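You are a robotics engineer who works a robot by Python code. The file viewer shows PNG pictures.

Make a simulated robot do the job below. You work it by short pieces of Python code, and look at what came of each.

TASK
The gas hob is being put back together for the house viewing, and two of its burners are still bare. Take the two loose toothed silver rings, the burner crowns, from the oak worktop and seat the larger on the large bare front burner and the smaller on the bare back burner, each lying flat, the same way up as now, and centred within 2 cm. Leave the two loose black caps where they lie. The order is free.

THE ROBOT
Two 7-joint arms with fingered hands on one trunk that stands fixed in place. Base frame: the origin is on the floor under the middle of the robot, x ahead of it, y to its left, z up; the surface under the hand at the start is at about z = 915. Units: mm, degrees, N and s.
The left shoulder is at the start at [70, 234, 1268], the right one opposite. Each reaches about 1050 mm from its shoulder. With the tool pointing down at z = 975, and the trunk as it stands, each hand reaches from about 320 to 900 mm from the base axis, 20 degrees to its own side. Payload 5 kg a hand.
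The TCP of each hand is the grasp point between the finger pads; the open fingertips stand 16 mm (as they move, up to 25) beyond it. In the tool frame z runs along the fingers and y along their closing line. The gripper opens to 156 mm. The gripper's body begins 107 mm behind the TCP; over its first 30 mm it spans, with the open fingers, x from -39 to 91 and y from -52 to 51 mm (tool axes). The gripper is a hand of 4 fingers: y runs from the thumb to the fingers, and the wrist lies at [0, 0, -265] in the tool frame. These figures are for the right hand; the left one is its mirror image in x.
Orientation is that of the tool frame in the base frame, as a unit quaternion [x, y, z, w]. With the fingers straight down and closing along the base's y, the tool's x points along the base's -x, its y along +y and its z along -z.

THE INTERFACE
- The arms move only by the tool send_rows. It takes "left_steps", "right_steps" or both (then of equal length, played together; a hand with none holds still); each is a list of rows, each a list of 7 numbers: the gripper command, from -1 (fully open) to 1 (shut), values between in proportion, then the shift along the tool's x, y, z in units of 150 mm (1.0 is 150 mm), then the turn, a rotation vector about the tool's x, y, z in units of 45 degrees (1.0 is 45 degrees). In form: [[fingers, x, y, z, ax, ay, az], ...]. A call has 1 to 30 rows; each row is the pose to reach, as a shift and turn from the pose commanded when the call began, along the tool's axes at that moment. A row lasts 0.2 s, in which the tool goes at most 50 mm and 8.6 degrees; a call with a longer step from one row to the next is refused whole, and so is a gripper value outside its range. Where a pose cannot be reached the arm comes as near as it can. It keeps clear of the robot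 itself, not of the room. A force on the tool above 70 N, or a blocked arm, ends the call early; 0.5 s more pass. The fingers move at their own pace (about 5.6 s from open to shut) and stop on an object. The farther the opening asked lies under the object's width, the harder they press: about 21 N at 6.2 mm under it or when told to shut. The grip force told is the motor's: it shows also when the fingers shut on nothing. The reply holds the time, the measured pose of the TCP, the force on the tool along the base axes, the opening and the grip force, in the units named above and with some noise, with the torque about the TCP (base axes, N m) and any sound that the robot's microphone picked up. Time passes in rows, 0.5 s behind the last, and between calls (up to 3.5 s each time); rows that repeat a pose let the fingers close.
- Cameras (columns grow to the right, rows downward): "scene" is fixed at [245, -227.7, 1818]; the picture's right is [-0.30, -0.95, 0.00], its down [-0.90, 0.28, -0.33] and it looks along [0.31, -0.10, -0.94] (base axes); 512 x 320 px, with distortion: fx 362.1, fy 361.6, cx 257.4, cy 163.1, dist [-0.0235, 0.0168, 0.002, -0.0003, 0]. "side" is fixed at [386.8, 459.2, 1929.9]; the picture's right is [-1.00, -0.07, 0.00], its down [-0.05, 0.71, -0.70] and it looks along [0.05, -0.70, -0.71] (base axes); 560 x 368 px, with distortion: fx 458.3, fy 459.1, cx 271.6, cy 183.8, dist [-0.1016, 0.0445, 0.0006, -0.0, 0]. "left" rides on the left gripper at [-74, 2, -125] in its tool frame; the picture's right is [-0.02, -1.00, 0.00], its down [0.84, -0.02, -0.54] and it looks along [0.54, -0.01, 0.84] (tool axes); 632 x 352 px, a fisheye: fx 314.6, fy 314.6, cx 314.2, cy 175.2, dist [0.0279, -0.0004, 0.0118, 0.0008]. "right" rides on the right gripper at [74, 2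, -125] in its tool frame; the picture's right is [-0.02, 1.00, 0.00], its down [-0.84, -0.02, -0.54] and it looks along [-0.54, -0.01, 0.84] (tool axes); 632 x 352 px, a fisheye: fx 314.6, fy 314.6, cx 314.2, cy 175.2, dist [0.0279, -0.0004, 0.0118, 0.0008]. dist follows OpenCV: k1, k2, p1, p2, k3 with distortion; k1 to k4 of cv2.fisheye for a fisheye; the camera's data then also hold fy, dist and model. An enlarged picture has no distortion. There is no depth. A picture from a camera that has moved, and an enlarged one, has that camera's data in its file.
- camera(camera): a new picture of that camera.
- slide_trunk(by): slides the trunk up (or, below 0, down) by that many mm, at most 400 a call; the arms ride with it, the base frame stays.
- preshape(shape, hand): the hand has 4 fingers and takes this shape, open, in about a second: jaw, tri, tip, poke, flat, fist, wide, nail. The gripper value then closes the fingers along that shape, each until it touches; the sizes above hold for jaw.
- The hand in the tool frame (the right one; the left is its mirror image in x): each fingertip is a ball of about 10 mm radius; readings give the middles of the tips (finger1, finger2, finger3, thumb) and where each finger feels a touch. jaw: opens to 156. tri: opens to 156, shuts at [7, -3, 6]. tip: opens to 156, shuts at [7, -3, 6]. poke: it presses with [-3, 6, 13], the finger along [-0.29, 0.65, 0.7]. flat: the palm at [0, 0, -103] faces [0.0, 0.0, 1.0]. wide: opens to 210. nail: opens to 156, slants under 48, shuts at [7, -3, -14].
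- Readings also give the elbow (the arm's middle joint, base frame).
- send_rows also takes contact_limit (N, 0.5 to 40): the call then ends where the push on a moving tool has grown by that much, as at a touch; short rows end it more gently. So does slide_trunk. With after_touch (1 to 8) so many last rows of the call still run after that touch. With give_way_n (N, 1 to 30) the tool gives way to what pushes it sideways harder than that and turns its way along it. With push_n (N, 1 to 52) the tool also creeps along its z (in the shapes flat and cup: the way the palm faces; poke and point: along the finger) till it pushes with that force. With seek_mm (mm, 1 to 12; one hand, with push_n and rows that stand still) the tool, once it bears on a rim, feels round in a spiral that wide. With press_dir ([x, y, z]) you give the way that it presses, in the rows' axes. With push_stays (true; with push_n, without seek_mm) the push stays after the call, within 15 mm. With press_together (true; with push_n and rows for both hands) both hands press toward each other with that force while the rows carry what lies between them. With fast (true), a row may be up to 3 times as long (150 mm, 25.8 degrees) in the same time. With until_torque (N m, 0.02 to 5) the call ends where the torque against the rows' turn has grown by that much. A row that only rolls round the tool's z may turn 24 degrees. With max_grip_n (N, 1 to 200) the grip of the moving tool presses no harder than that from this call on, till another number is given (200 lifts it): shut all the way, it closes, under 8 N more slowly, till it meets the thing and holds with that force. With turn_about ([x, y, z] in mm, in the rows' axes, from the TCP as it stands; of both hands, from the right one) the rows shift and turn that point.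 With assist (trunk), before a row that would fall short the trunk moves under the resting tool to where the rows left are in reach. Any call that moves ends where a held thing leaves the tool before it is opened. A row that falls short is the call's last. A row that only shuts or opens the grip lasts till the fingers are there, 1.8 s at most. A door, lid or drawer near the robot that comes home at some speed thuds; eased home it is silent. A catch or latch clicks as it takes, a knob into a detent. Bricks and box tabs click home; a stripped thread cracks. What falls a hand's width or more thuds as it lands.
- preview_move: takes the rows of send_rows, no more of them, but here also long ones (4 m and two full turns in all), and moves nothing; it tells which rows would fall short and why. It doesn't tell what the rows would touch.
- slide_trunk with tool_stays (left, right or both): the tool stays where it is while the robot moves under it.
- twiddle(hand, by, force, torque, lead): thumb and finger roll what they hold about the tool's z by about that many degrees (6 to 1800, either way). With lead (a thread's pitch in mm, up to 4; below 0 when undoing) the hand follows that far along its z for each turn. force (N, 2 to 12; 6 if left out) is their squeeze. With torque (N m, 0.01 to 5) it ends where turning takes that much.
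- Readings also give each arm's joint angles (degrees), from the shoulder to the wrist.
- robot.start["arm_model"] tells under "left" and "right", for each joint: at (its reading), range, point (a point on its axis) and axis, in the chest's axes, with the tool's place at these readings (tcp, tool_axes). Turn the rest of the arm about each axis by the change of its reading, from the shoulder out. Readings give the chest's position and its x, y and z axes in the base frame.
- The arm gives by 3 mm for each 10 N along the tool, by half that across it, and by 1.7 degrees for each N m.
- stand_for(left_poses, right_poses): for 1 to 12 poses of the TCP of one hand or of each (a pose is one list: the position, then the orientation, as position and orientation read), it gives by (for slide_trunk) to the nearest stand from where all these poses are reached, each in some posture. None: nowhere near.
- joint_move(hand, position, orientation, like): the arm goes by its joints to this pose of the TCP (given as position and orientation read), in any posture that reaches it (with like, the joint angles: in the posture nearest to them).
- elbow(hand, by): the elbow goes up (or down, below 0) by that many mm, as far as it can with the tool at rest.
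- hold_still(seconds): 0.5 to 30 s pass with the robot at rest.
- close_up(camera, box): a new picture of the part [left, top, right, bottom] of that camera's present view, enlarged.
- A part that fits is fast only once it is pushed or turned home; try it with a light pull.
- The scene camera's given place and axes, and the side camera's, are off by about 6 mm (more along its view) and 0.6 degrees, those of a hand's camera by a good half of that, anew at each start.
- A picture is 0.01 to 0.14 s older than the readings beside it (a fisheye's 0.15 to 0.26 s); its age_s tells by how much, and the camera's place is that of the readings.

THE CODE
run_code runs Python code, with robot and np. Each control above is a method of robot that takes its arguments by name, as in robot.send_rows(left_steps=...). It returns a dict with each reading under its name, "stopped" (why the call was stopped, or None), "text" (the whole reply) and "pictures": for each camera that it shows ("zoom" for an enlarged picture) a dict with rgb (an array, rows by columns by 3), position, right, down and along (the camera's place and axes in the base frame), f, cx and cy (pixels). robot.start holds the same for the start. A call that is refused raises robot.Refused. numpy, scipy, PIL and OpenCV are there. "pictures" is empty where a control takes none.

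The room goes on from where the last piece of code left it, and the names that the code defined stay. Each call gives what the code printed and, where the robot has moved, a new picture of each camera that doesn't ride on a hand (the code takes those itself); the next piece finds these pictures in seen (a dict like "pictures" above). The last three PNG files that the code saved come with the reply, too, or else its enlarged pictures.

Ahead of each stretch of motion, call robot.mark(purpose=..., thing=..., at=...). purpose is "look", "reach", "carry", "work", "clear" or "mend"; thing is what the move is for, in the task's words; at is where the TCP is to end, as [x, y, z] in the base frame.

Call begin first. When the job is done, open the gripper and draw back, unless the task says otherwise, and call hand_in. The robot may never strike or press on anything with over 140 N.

Request:
begin()

```text
The code runs in /workdir/runs/start0.
time: 0.0
left_position: [620.4, -37.8, 1106.4]
left_orientation: [0.001, 1.0, 0.0, 0.001]
left_contact_force: [0.6, -0.2, 0.3]
left_moment: [0.0, -0.01, 0.0]
left_finger_gap: 155.8
left_grip_force: 0.1
left_shape: jaw
left_fingertips: [[-22.3, 87.9, 5.8], [21.6, 88.0, 6.7], [22.4, -87.6, 5.1], [-22.8, -88.6, 5.9]]
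left_joint angles: [86.9, 18.4, -71.6, 74.6, -97.7, 106.0, -35.4]
left_elbow: [412.6, 312.4, 1259.0]
right_position: [323.8, -425.9, 1134.7]
right_orientation: [0.0, 1.0, 0.001, 0.0]
right_contact_force: [0.2, -0.3, 0.4]
right_moment: [-0.01, -0.01, 0.03]
right_finger_gap: 155.8
right_grip_force: 0.1
right_shape: jaw
right_fingertips: [[22.3, 86.7, 6.3], [-22.2, 87.4, 5.6], [-22.0, -86.6, 5.9], [22.5, -86.7, 6.0]]
right_joint angles: [41.7, 143.6, -42.0, 131.1, -53.1, 75.8, 89.0]
right_elbow: [-91.2, -461.8, 1483.7]
trunk travel left (down, up): [-653.0, 287.0]
chest position: [0.1, -1.2, 1267.1]
chest axes: [[1.0, 0.0002, -0.0001], [-0.0002, 1.0, 0.0002], [0.0001, -0.0002, 1.0]]
at 0 s; pictures: scene, side
```

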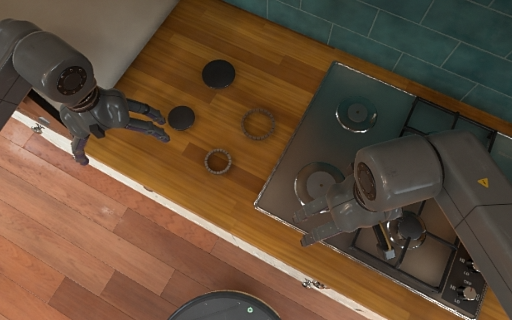

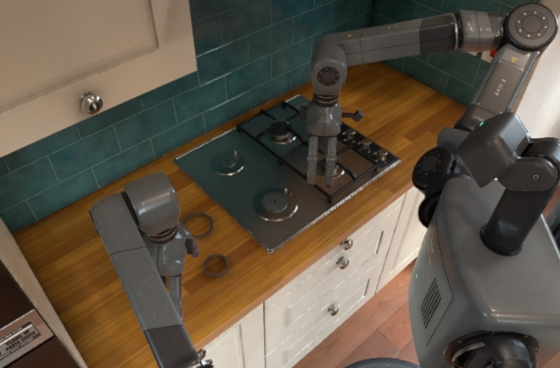

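```python
from PIL import Image
import cv2
print(robot.start.keys())
for k,p in robot.start['pictures'].items():
    print(k,{a:b for a,b in p.items() if a!='rgb'})
z1=robot.close_up(camera='scene',box=[190,90,290,190])
z2=robot.close_up(camera='scene',box=[280,85,400,225])
z3=robot.close_up(camera='side',box=[170,195,260,285])
for i,z in enumerate([z1,z2,z3]):
    p=z['pictures']['zoom'];print({a:b for a,b in p.items() if a!='rgb'},p['rgb'].shape)
    Image.fromarray(p['rgb']).save(f'z{i}.png')
print(robot.start['arm_model'])
```

```text
dict_keys(['stopped', 'text', 'time', 'left_position', 'left_orientation', 'left_contact_force', 'left_moment', 'left_finger_gap', 'left_grip_force', 'left_shape', 'left_fingertips', 'left_joint angles', 'left_elbow', 'right_position', 'right_orientation', 'right_contact_force', 'right_moment', 'right_finger_gap', 'right_grip_force', 'right_shape', 'right_fingertips', 'right_joint angles', 'right_elbow', 'trunk travel left (down, up)', 'chest position', 'chest axes', 'pictures', 'arm_model'])
scene {'position': array([ 245. , -227.7, 1818. ]), 'right': array([-0.2985, -0.9544,  0.    ]), 'down': array([-0.9016,  0.282 , -0.3281]), 'along': array([ 0.3132, -0.0979, -0.9446]), 'f': 362.1, 'cx': 257.4, 'cy': 163.1, 'fy': 361.6, 'dist': array([-0.0235,  0.0168,  0.002 , -0.0003,  0.    ]), 'model': 'radial', 'age_s': 0.034}
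right {'position': array([ 249.3, -423.7, 1259.8]), 'right': array([ 2.320e-02,  9.997e-01, -1.000e-04]), 'down': array([ 0.8391, -0.0194,  0.5438]), 'along': array([ 0.5436, -0.0128, -0.8392]), 'f': 314.6, 'cx': 314.2, 'cy': 175.2, 'fy': 314.6, 'dist': array([ 0.0279, -0.0004,  0.0118,  0.0008]), 'model': 'fisheye', 'age_s': 0.216}
left {'position': array([ 694.1,  -36.1, 1231.2]), 'right': array([ 0.0231, -0.9997, -0.001 ]), 'down': array([-0.8385, -0.02  ,  0.5445]), 'along': array([-0.5444, -0.0117, -0.8388]), 'f': 314.6, 'cx': 314.2, 'cy': 175.2, 'fy': 314.6, 'dist': array([ 0.0279, -0.0004,  0.0118,  0.0008]), 'model': 'fisheye', 'age_s': 0.238}
side {'position': array([ 386.8,  459.2, 1929.9]), 'right': array([-0.9976, -0.0687,  0.    ]), 'down': array([-0.0491,  0.7121, -0.7003]), 'along': array([ 0.0481, -0.6987, -0.7138]), 'f': 458.3, 'cx': 271.6, 'cy': 183.8, 'fy': 459.1, 'dist': array([-0.1016,  0.0445,  0.0006, -0.    ,  0.    ]), 'model': 'radial', 'age_s': 0.052}
{'position': array([ 245. , -227.7, 1818. ]), 'right': array([-0.2985, -0.9544,  0.    ]), 'down': array([-0.9016,  0.282 , -0.3281]), 'along': array([ 0.3132, -0.0979, -0.9446]), 'f': 1154.2, 'cx': 311.4, 'cy': 234.1, 'age_s': 0.034} (320, 512, 3)
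{'position': array([ 245. , -227.7, 1818. ]), 'right': array([-0.2985, -0.9544,  0.    ]), 'down': array([-0.9016,  0.282 , -0.3281]), 'along': array([ 0.3132, -0.0979, -0.9446]), 'f': 822.8, 'cx': 67.3, 'cy': 178.9, 'age_s': 0.034} (320, 512, 3)
{'position': array([ 386.8,  459.2, 1929.9]), 'right': array([-0.9976, -0.0687,  0.    ]), 'down': array([-0.0491,  0.7121, -0.7003]), 'along': array([ 0.0481, -0.6987, -0.7138]), 'f': 1863.6, 'cx': 512.0, 'cy': -45.7, 'age_s': 0.052} (369, 560, 3)
{'left': {'at': [86.87, 18.43, -71.56, 74.57, -97.74, 105.95, -35.41], 'range': [[-66.0, 170.0], [-23.0, 147.0], [-147.0, 147.0], [2.0, 144.0], [-164.0, 164.0], [-115.0, 115.0], [-172.0, 172.0]], 'point': [[69.8, 157.2, 0.1], [69.8, 233.8, 0.1], [169.7, 267.1, -5.4], [413.1, 315.4, -8.3], [515.7, 227.3, 24.7], [620.6, -37.1, 103.7], [620.6, -37.2, 48.7]], 'axis': [[0.0, -1.0, 0.0002], [0.0545, 0.0002, 0.9985], [-0.9473, -0.3162, 0.0517], [0.0482, -0.3002, -0.9527], [-0.5574, 0.7834, -0.2751], [0.8148, 0.5797, -0.0001], [-0.0001, 0.0002, 1.0]], 'slides': [False, False, False, False, False, False, False], 'tcp': [620.6, -37.2, -160.9], 'tool_axes': [[-1.0, -0.0004, -0.0001], [-0.0004, 1.0, -0.0002], [0.0001, -0.0002, -1.0]]}, 'right': {'at': [41.7, 143.58, -42.02, 131.07, -53.05, 75.77, 89.01], 'range': [[-66.0, 170.0], [-23.0, 147.0], [-147.0, 147.0], [2.0, 144.0], [-164.0, 164.0], [-115.0, 115.0], [-172.0, 172.0]], 'point': [[69.8, -156.8, 0.1], [69.8, -233.4, 0.1], [13.4, -296.0, 63.5], [-91.4, -459.7, 217.7], [44.1, -488.2, 203.6], [323.7, -425.0, 133.0], [323.7, -425.0, 78.0]], 'axis': [[0.0, -1.0, 0.0002], [-0.7465, -0.0001, -0.6654], [-0.5354, -0.5937, 0.6008], [0.2063, 0.5979, 0.7746], [0.9692, -0.0161, -0.2457], [0.0166, 0.9999, -0.0001], [0.0001, -0.0001, -1.0]], 'slides': [False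, False, False, False, False, False, False], 'tcp': [323.8, -425.0, -131.6], 'tool_axes': [[-1.0, -0.0006, -0.0001], [-0.0006, 1.0, -0.0001], [0.0001, -0.0001, -1.0]]}}
at 0 s; pictures: z0.png, z1.png, z2.png
```

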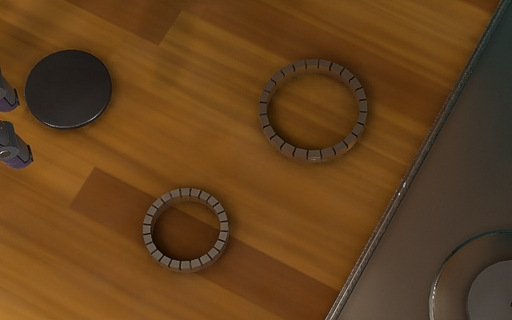

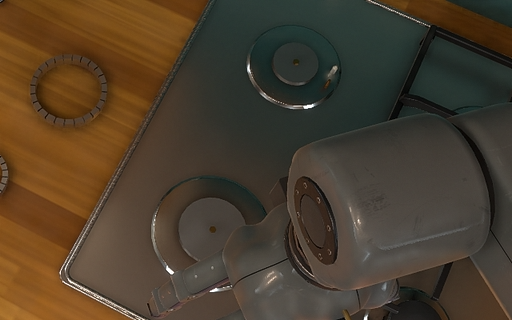

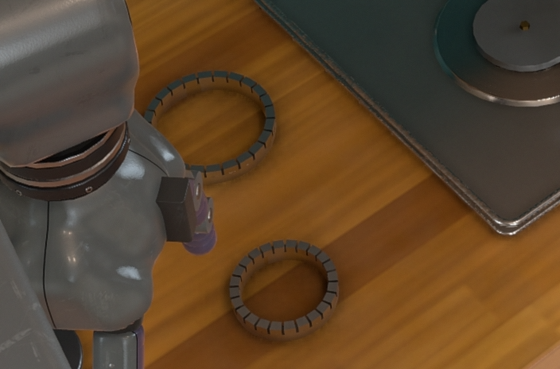

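```python
Z={}
def zoom(name,cam,box,scale=2):
    p=robot.close_up(camera=cam,box=box)['pictures']['zoom']
    Z[name]=p
    im=Image.fromarray(p['rgb']); im=im.resize((im.width*scale,im.height*scale),Image.LANCZOS); im.save(name+'.png')
    return p
def cam(name,c,scale=2):
    p=robot.camera(camera=c)['pictures'][c]
    Z[name]=p
    im=Image.fromarray(p['rgb']); im=im.resize((im.width*scale,im.height*scale),Image.LANCZOS); im.save(name+'.png')
    return p
zoom('sb','side',[195,135,325,235])
cam('L0','left');cam('R0','right');
```

```text
at 0 s; pictures: sb.png, L0.png, R0.png
```

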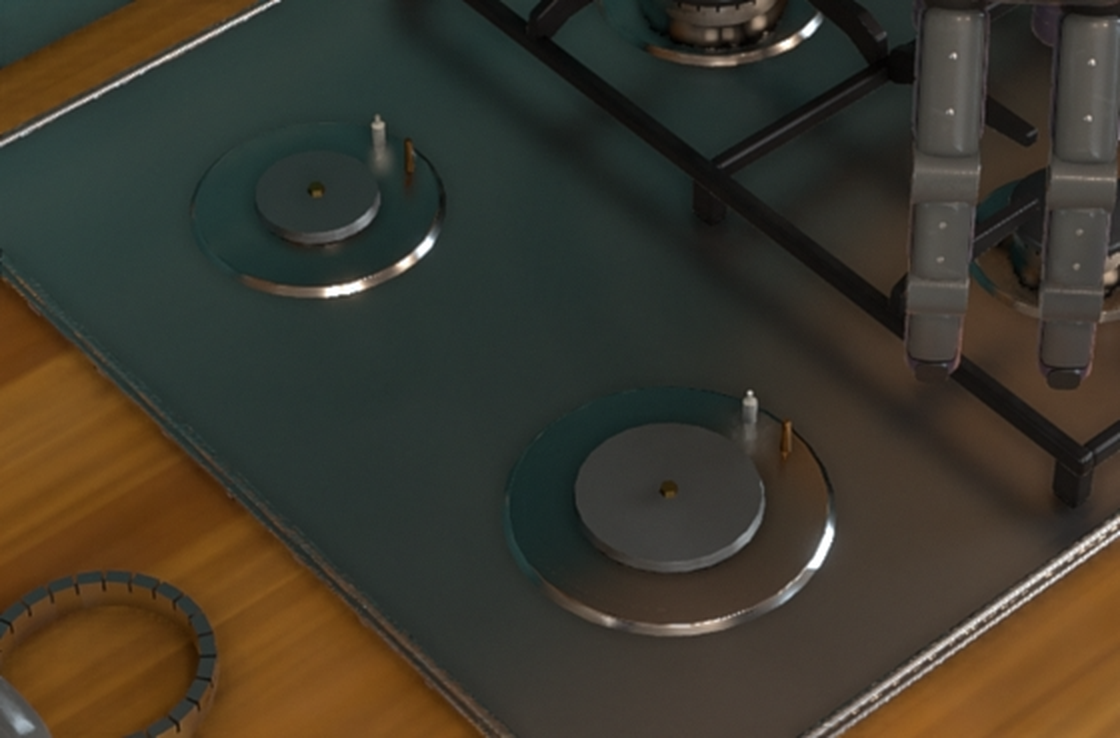

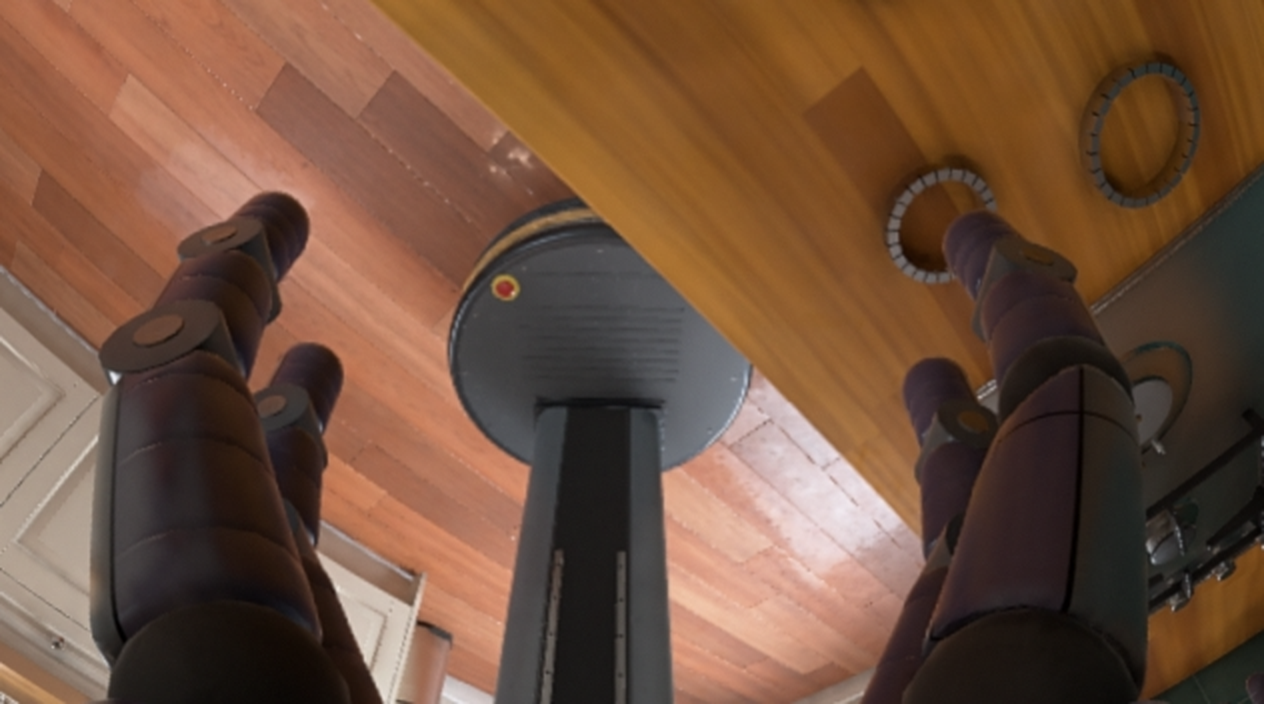

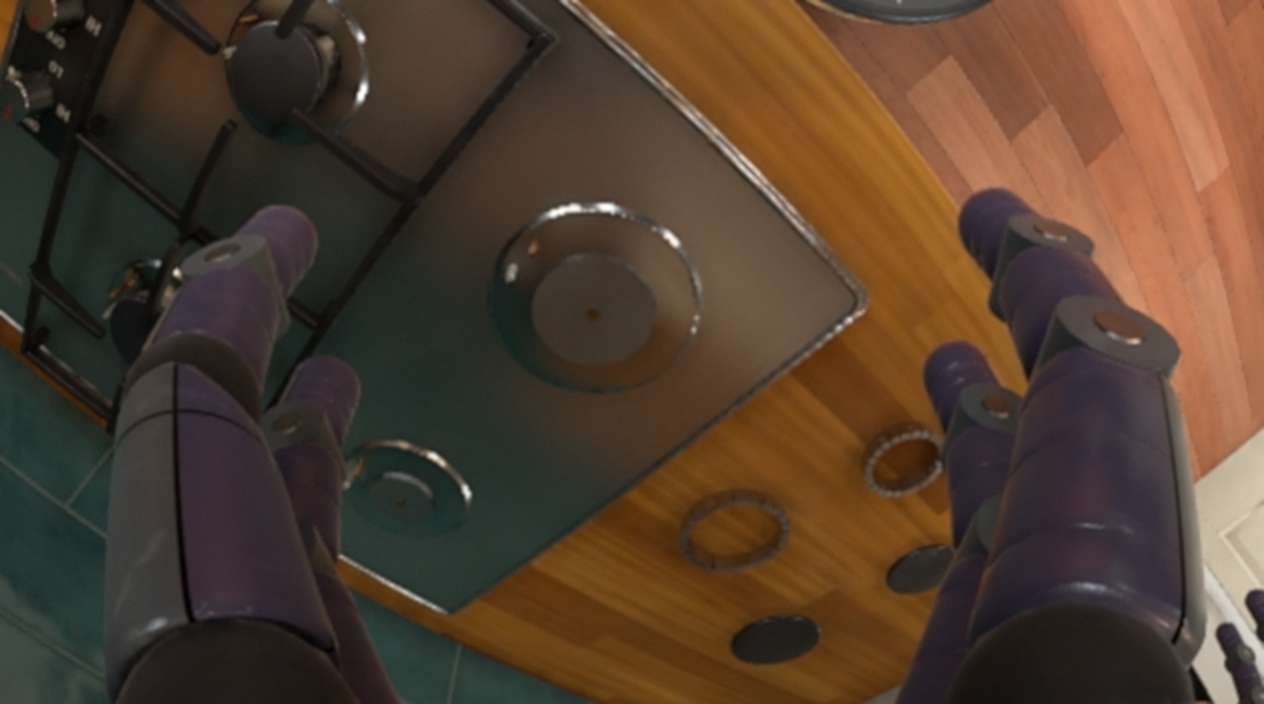

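```python
zoom('rF','right',[235,95,360,205])
zoom('rB','right',[160,210,250,280])
zoom('rR','right',[330,200,490,300]);
```

```text
at 0 s; pictures: rF.png, rB.png, rR.png
```

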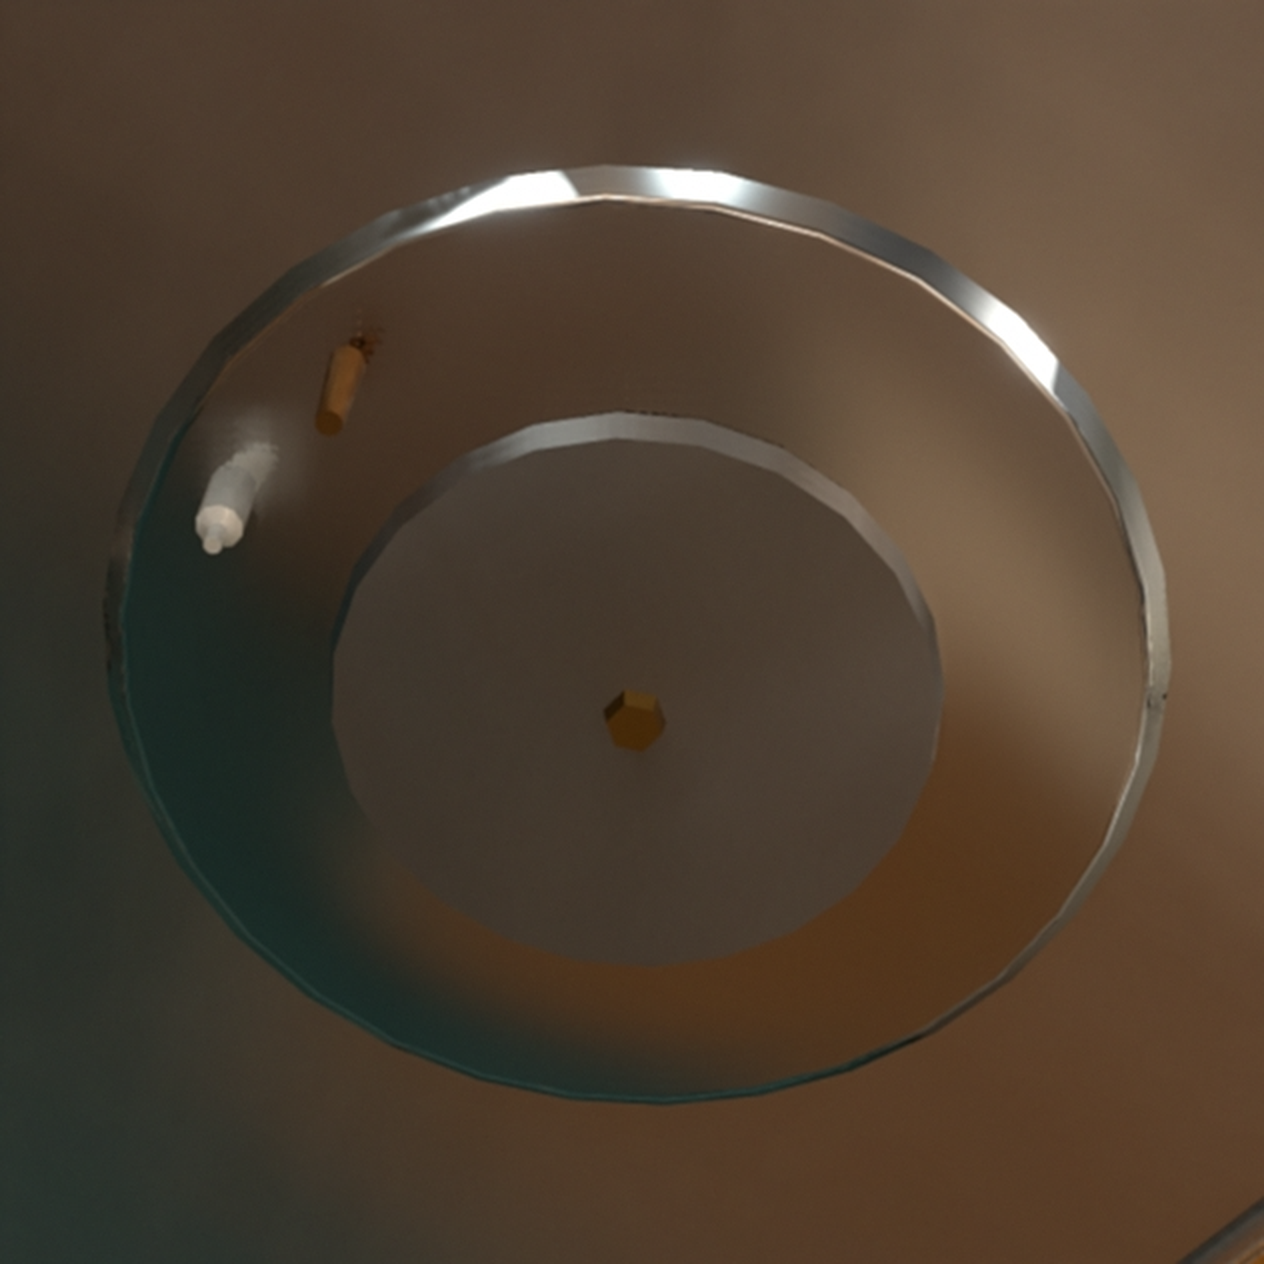

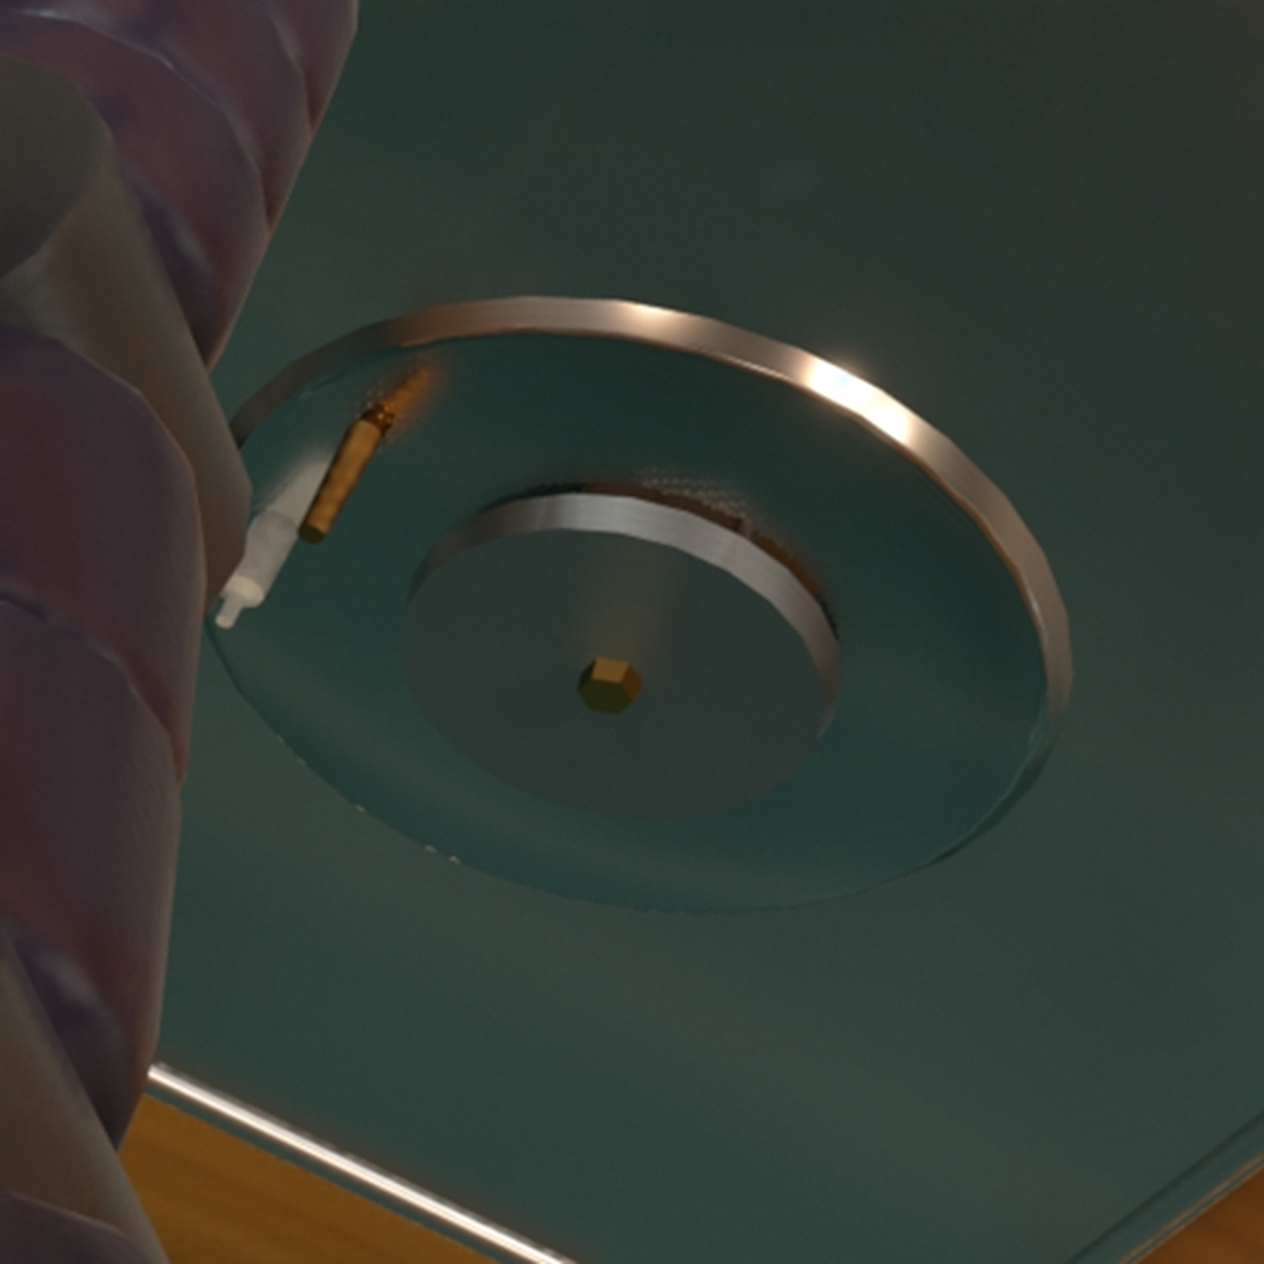

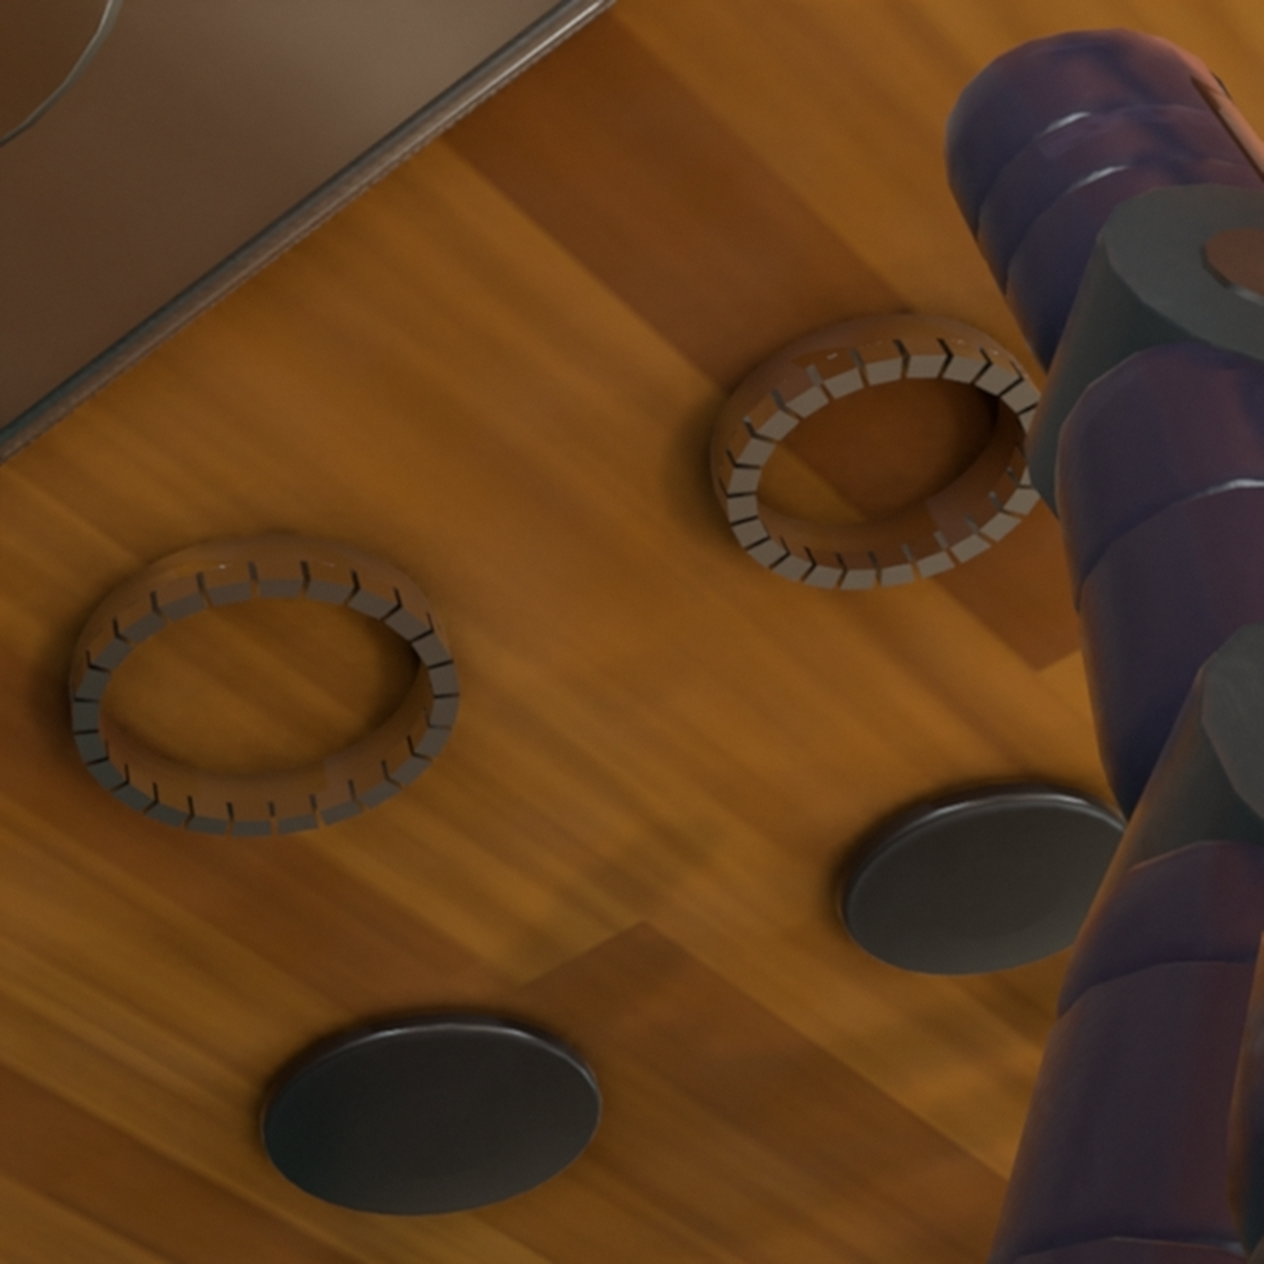

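```python
zoom('sA','side',[250,110,315,155])
zoom('sF','side',[240,180,315,230])
zoom('sB','side',[195,140,260,185]);
```

```text
at 0 s; pictures: sA.png, sF.png, sB.png
```

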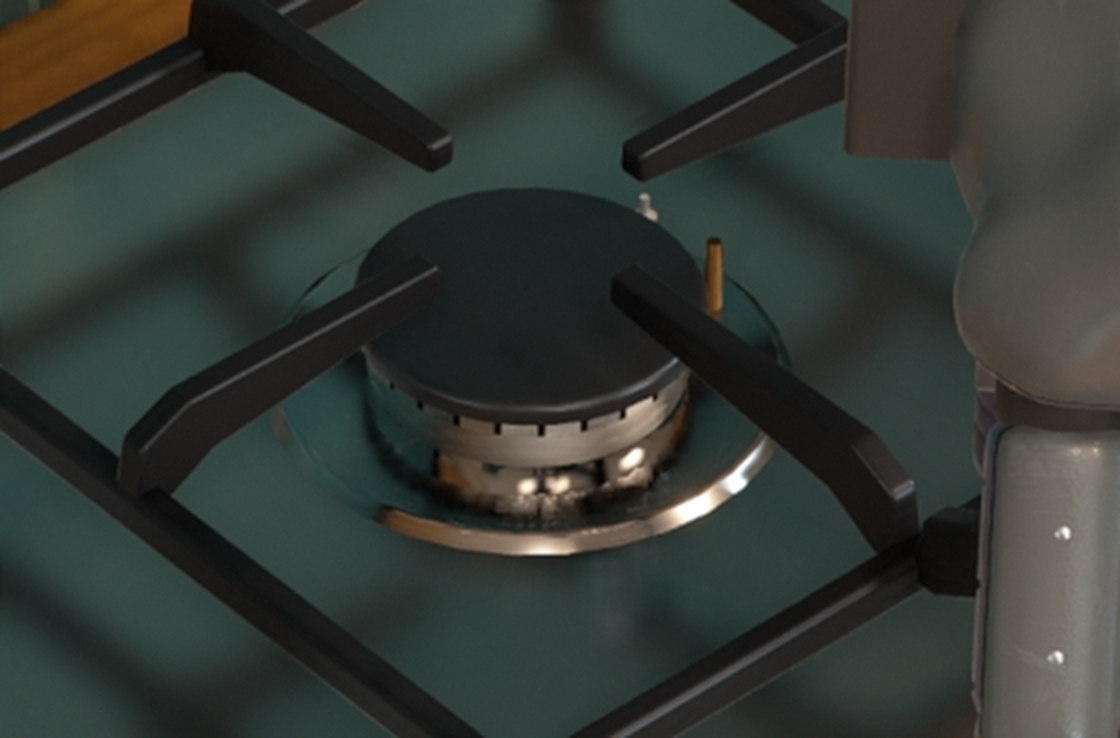

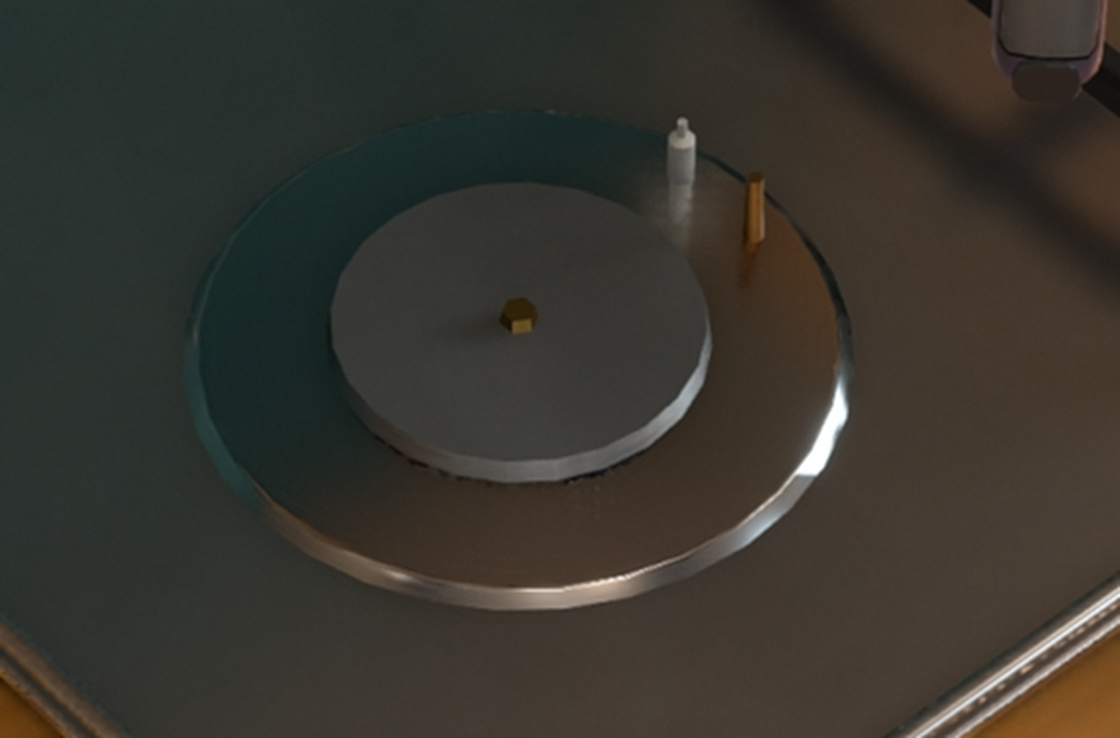

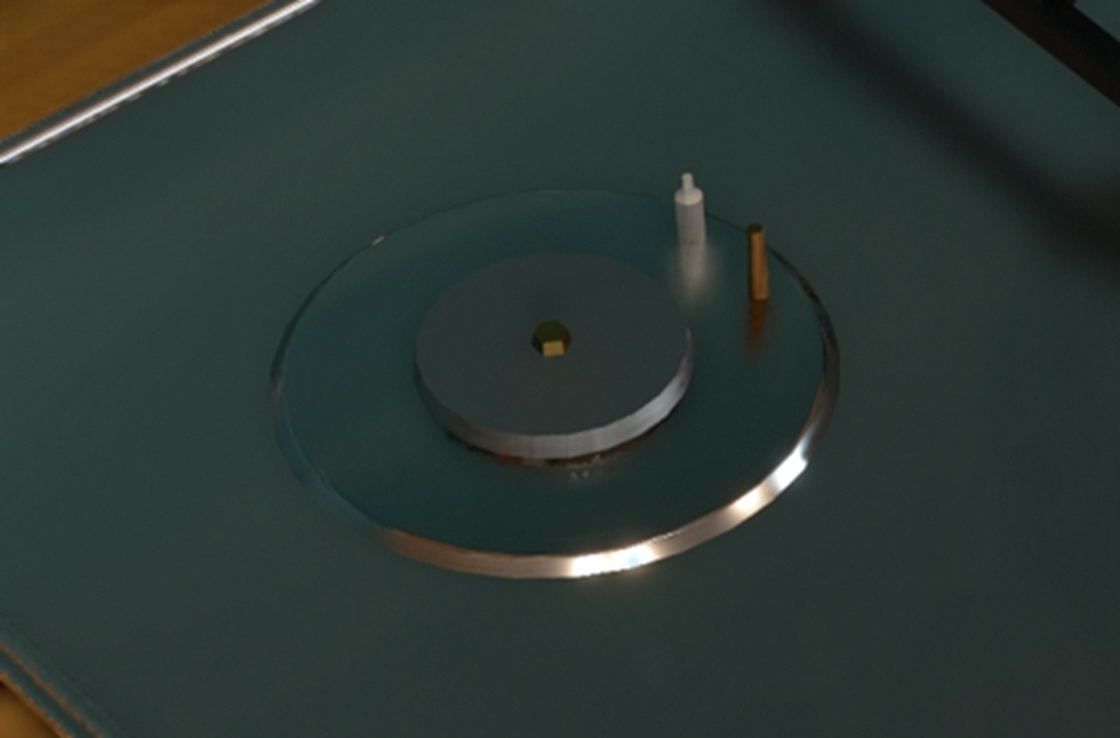

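```python
zoom('cL','scene',[232,100,286,148])
zoom('cS','scene',[192,137,246,185])
zoom('lR','left',[430,15,610,150]);
```

```text
at 0 s; pictures: cL.png, cS.png, lR.png
```

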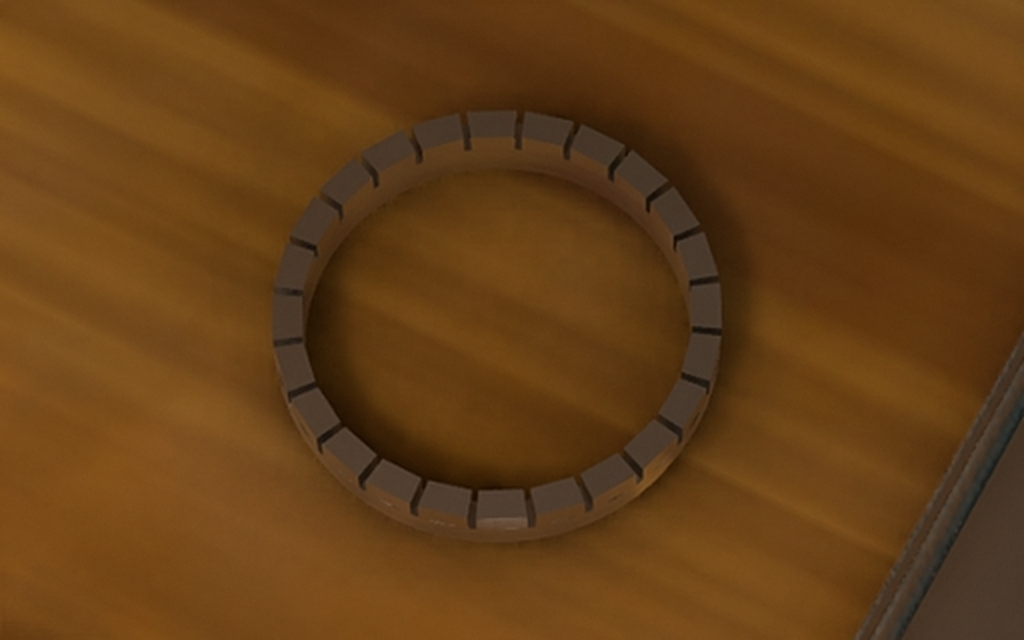

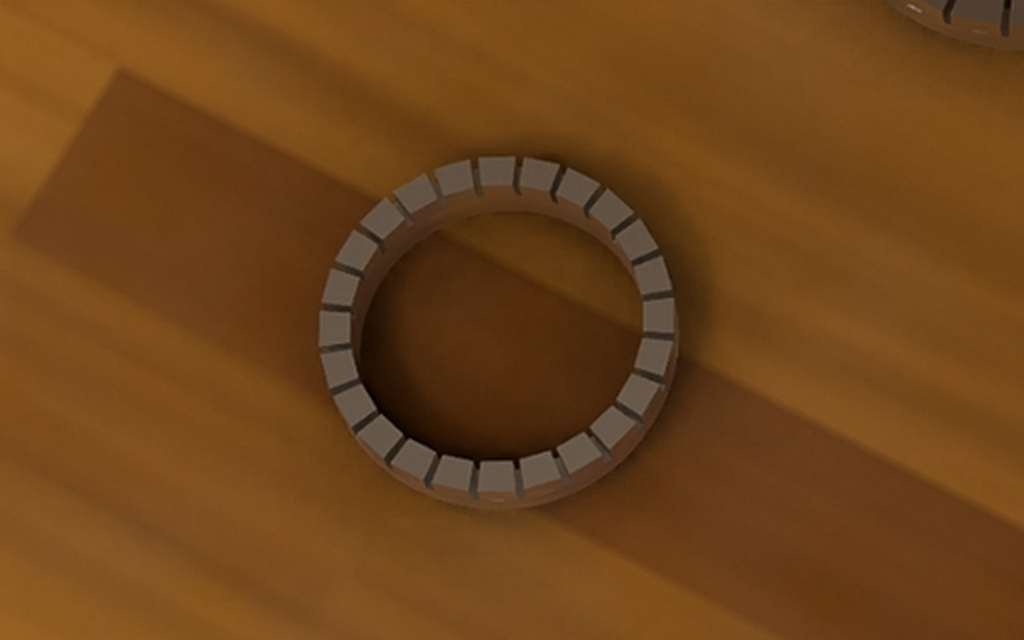

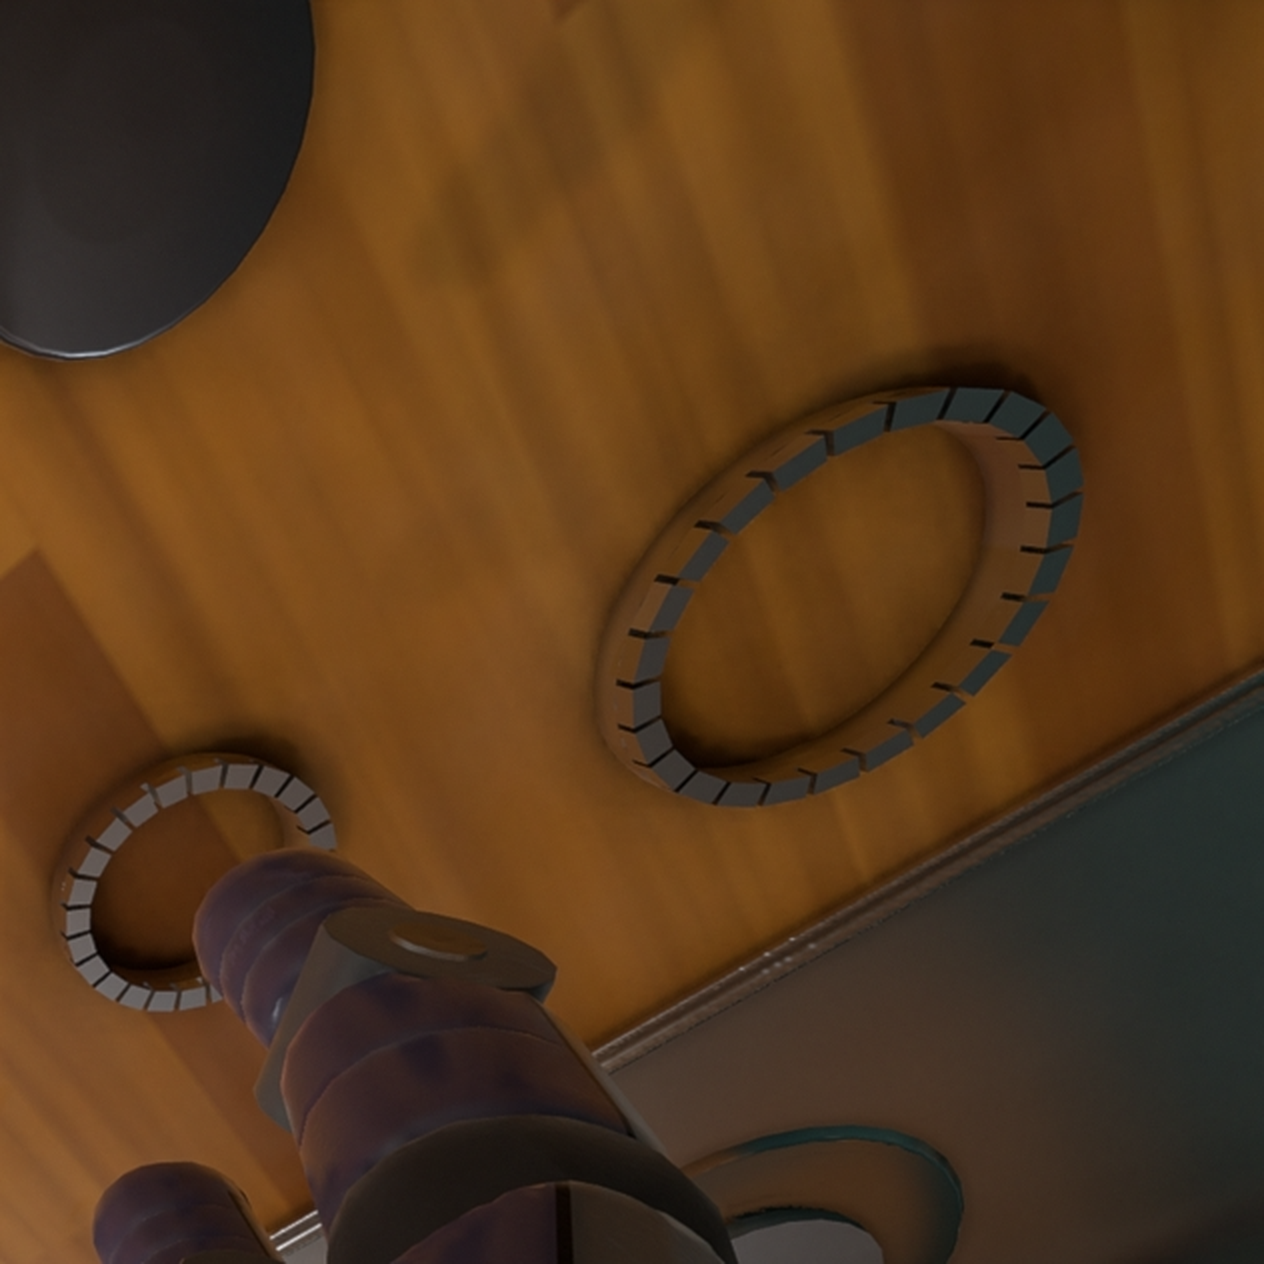

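```python
zoom('cF','scene',[292,157,350,211])
zoom('cB','scene',[328,88,386,142])
zoom('sR','side',[178,207,240,283]);
```

```text
at 0 s; pictures: cF.png, cB.png, sR.png
```

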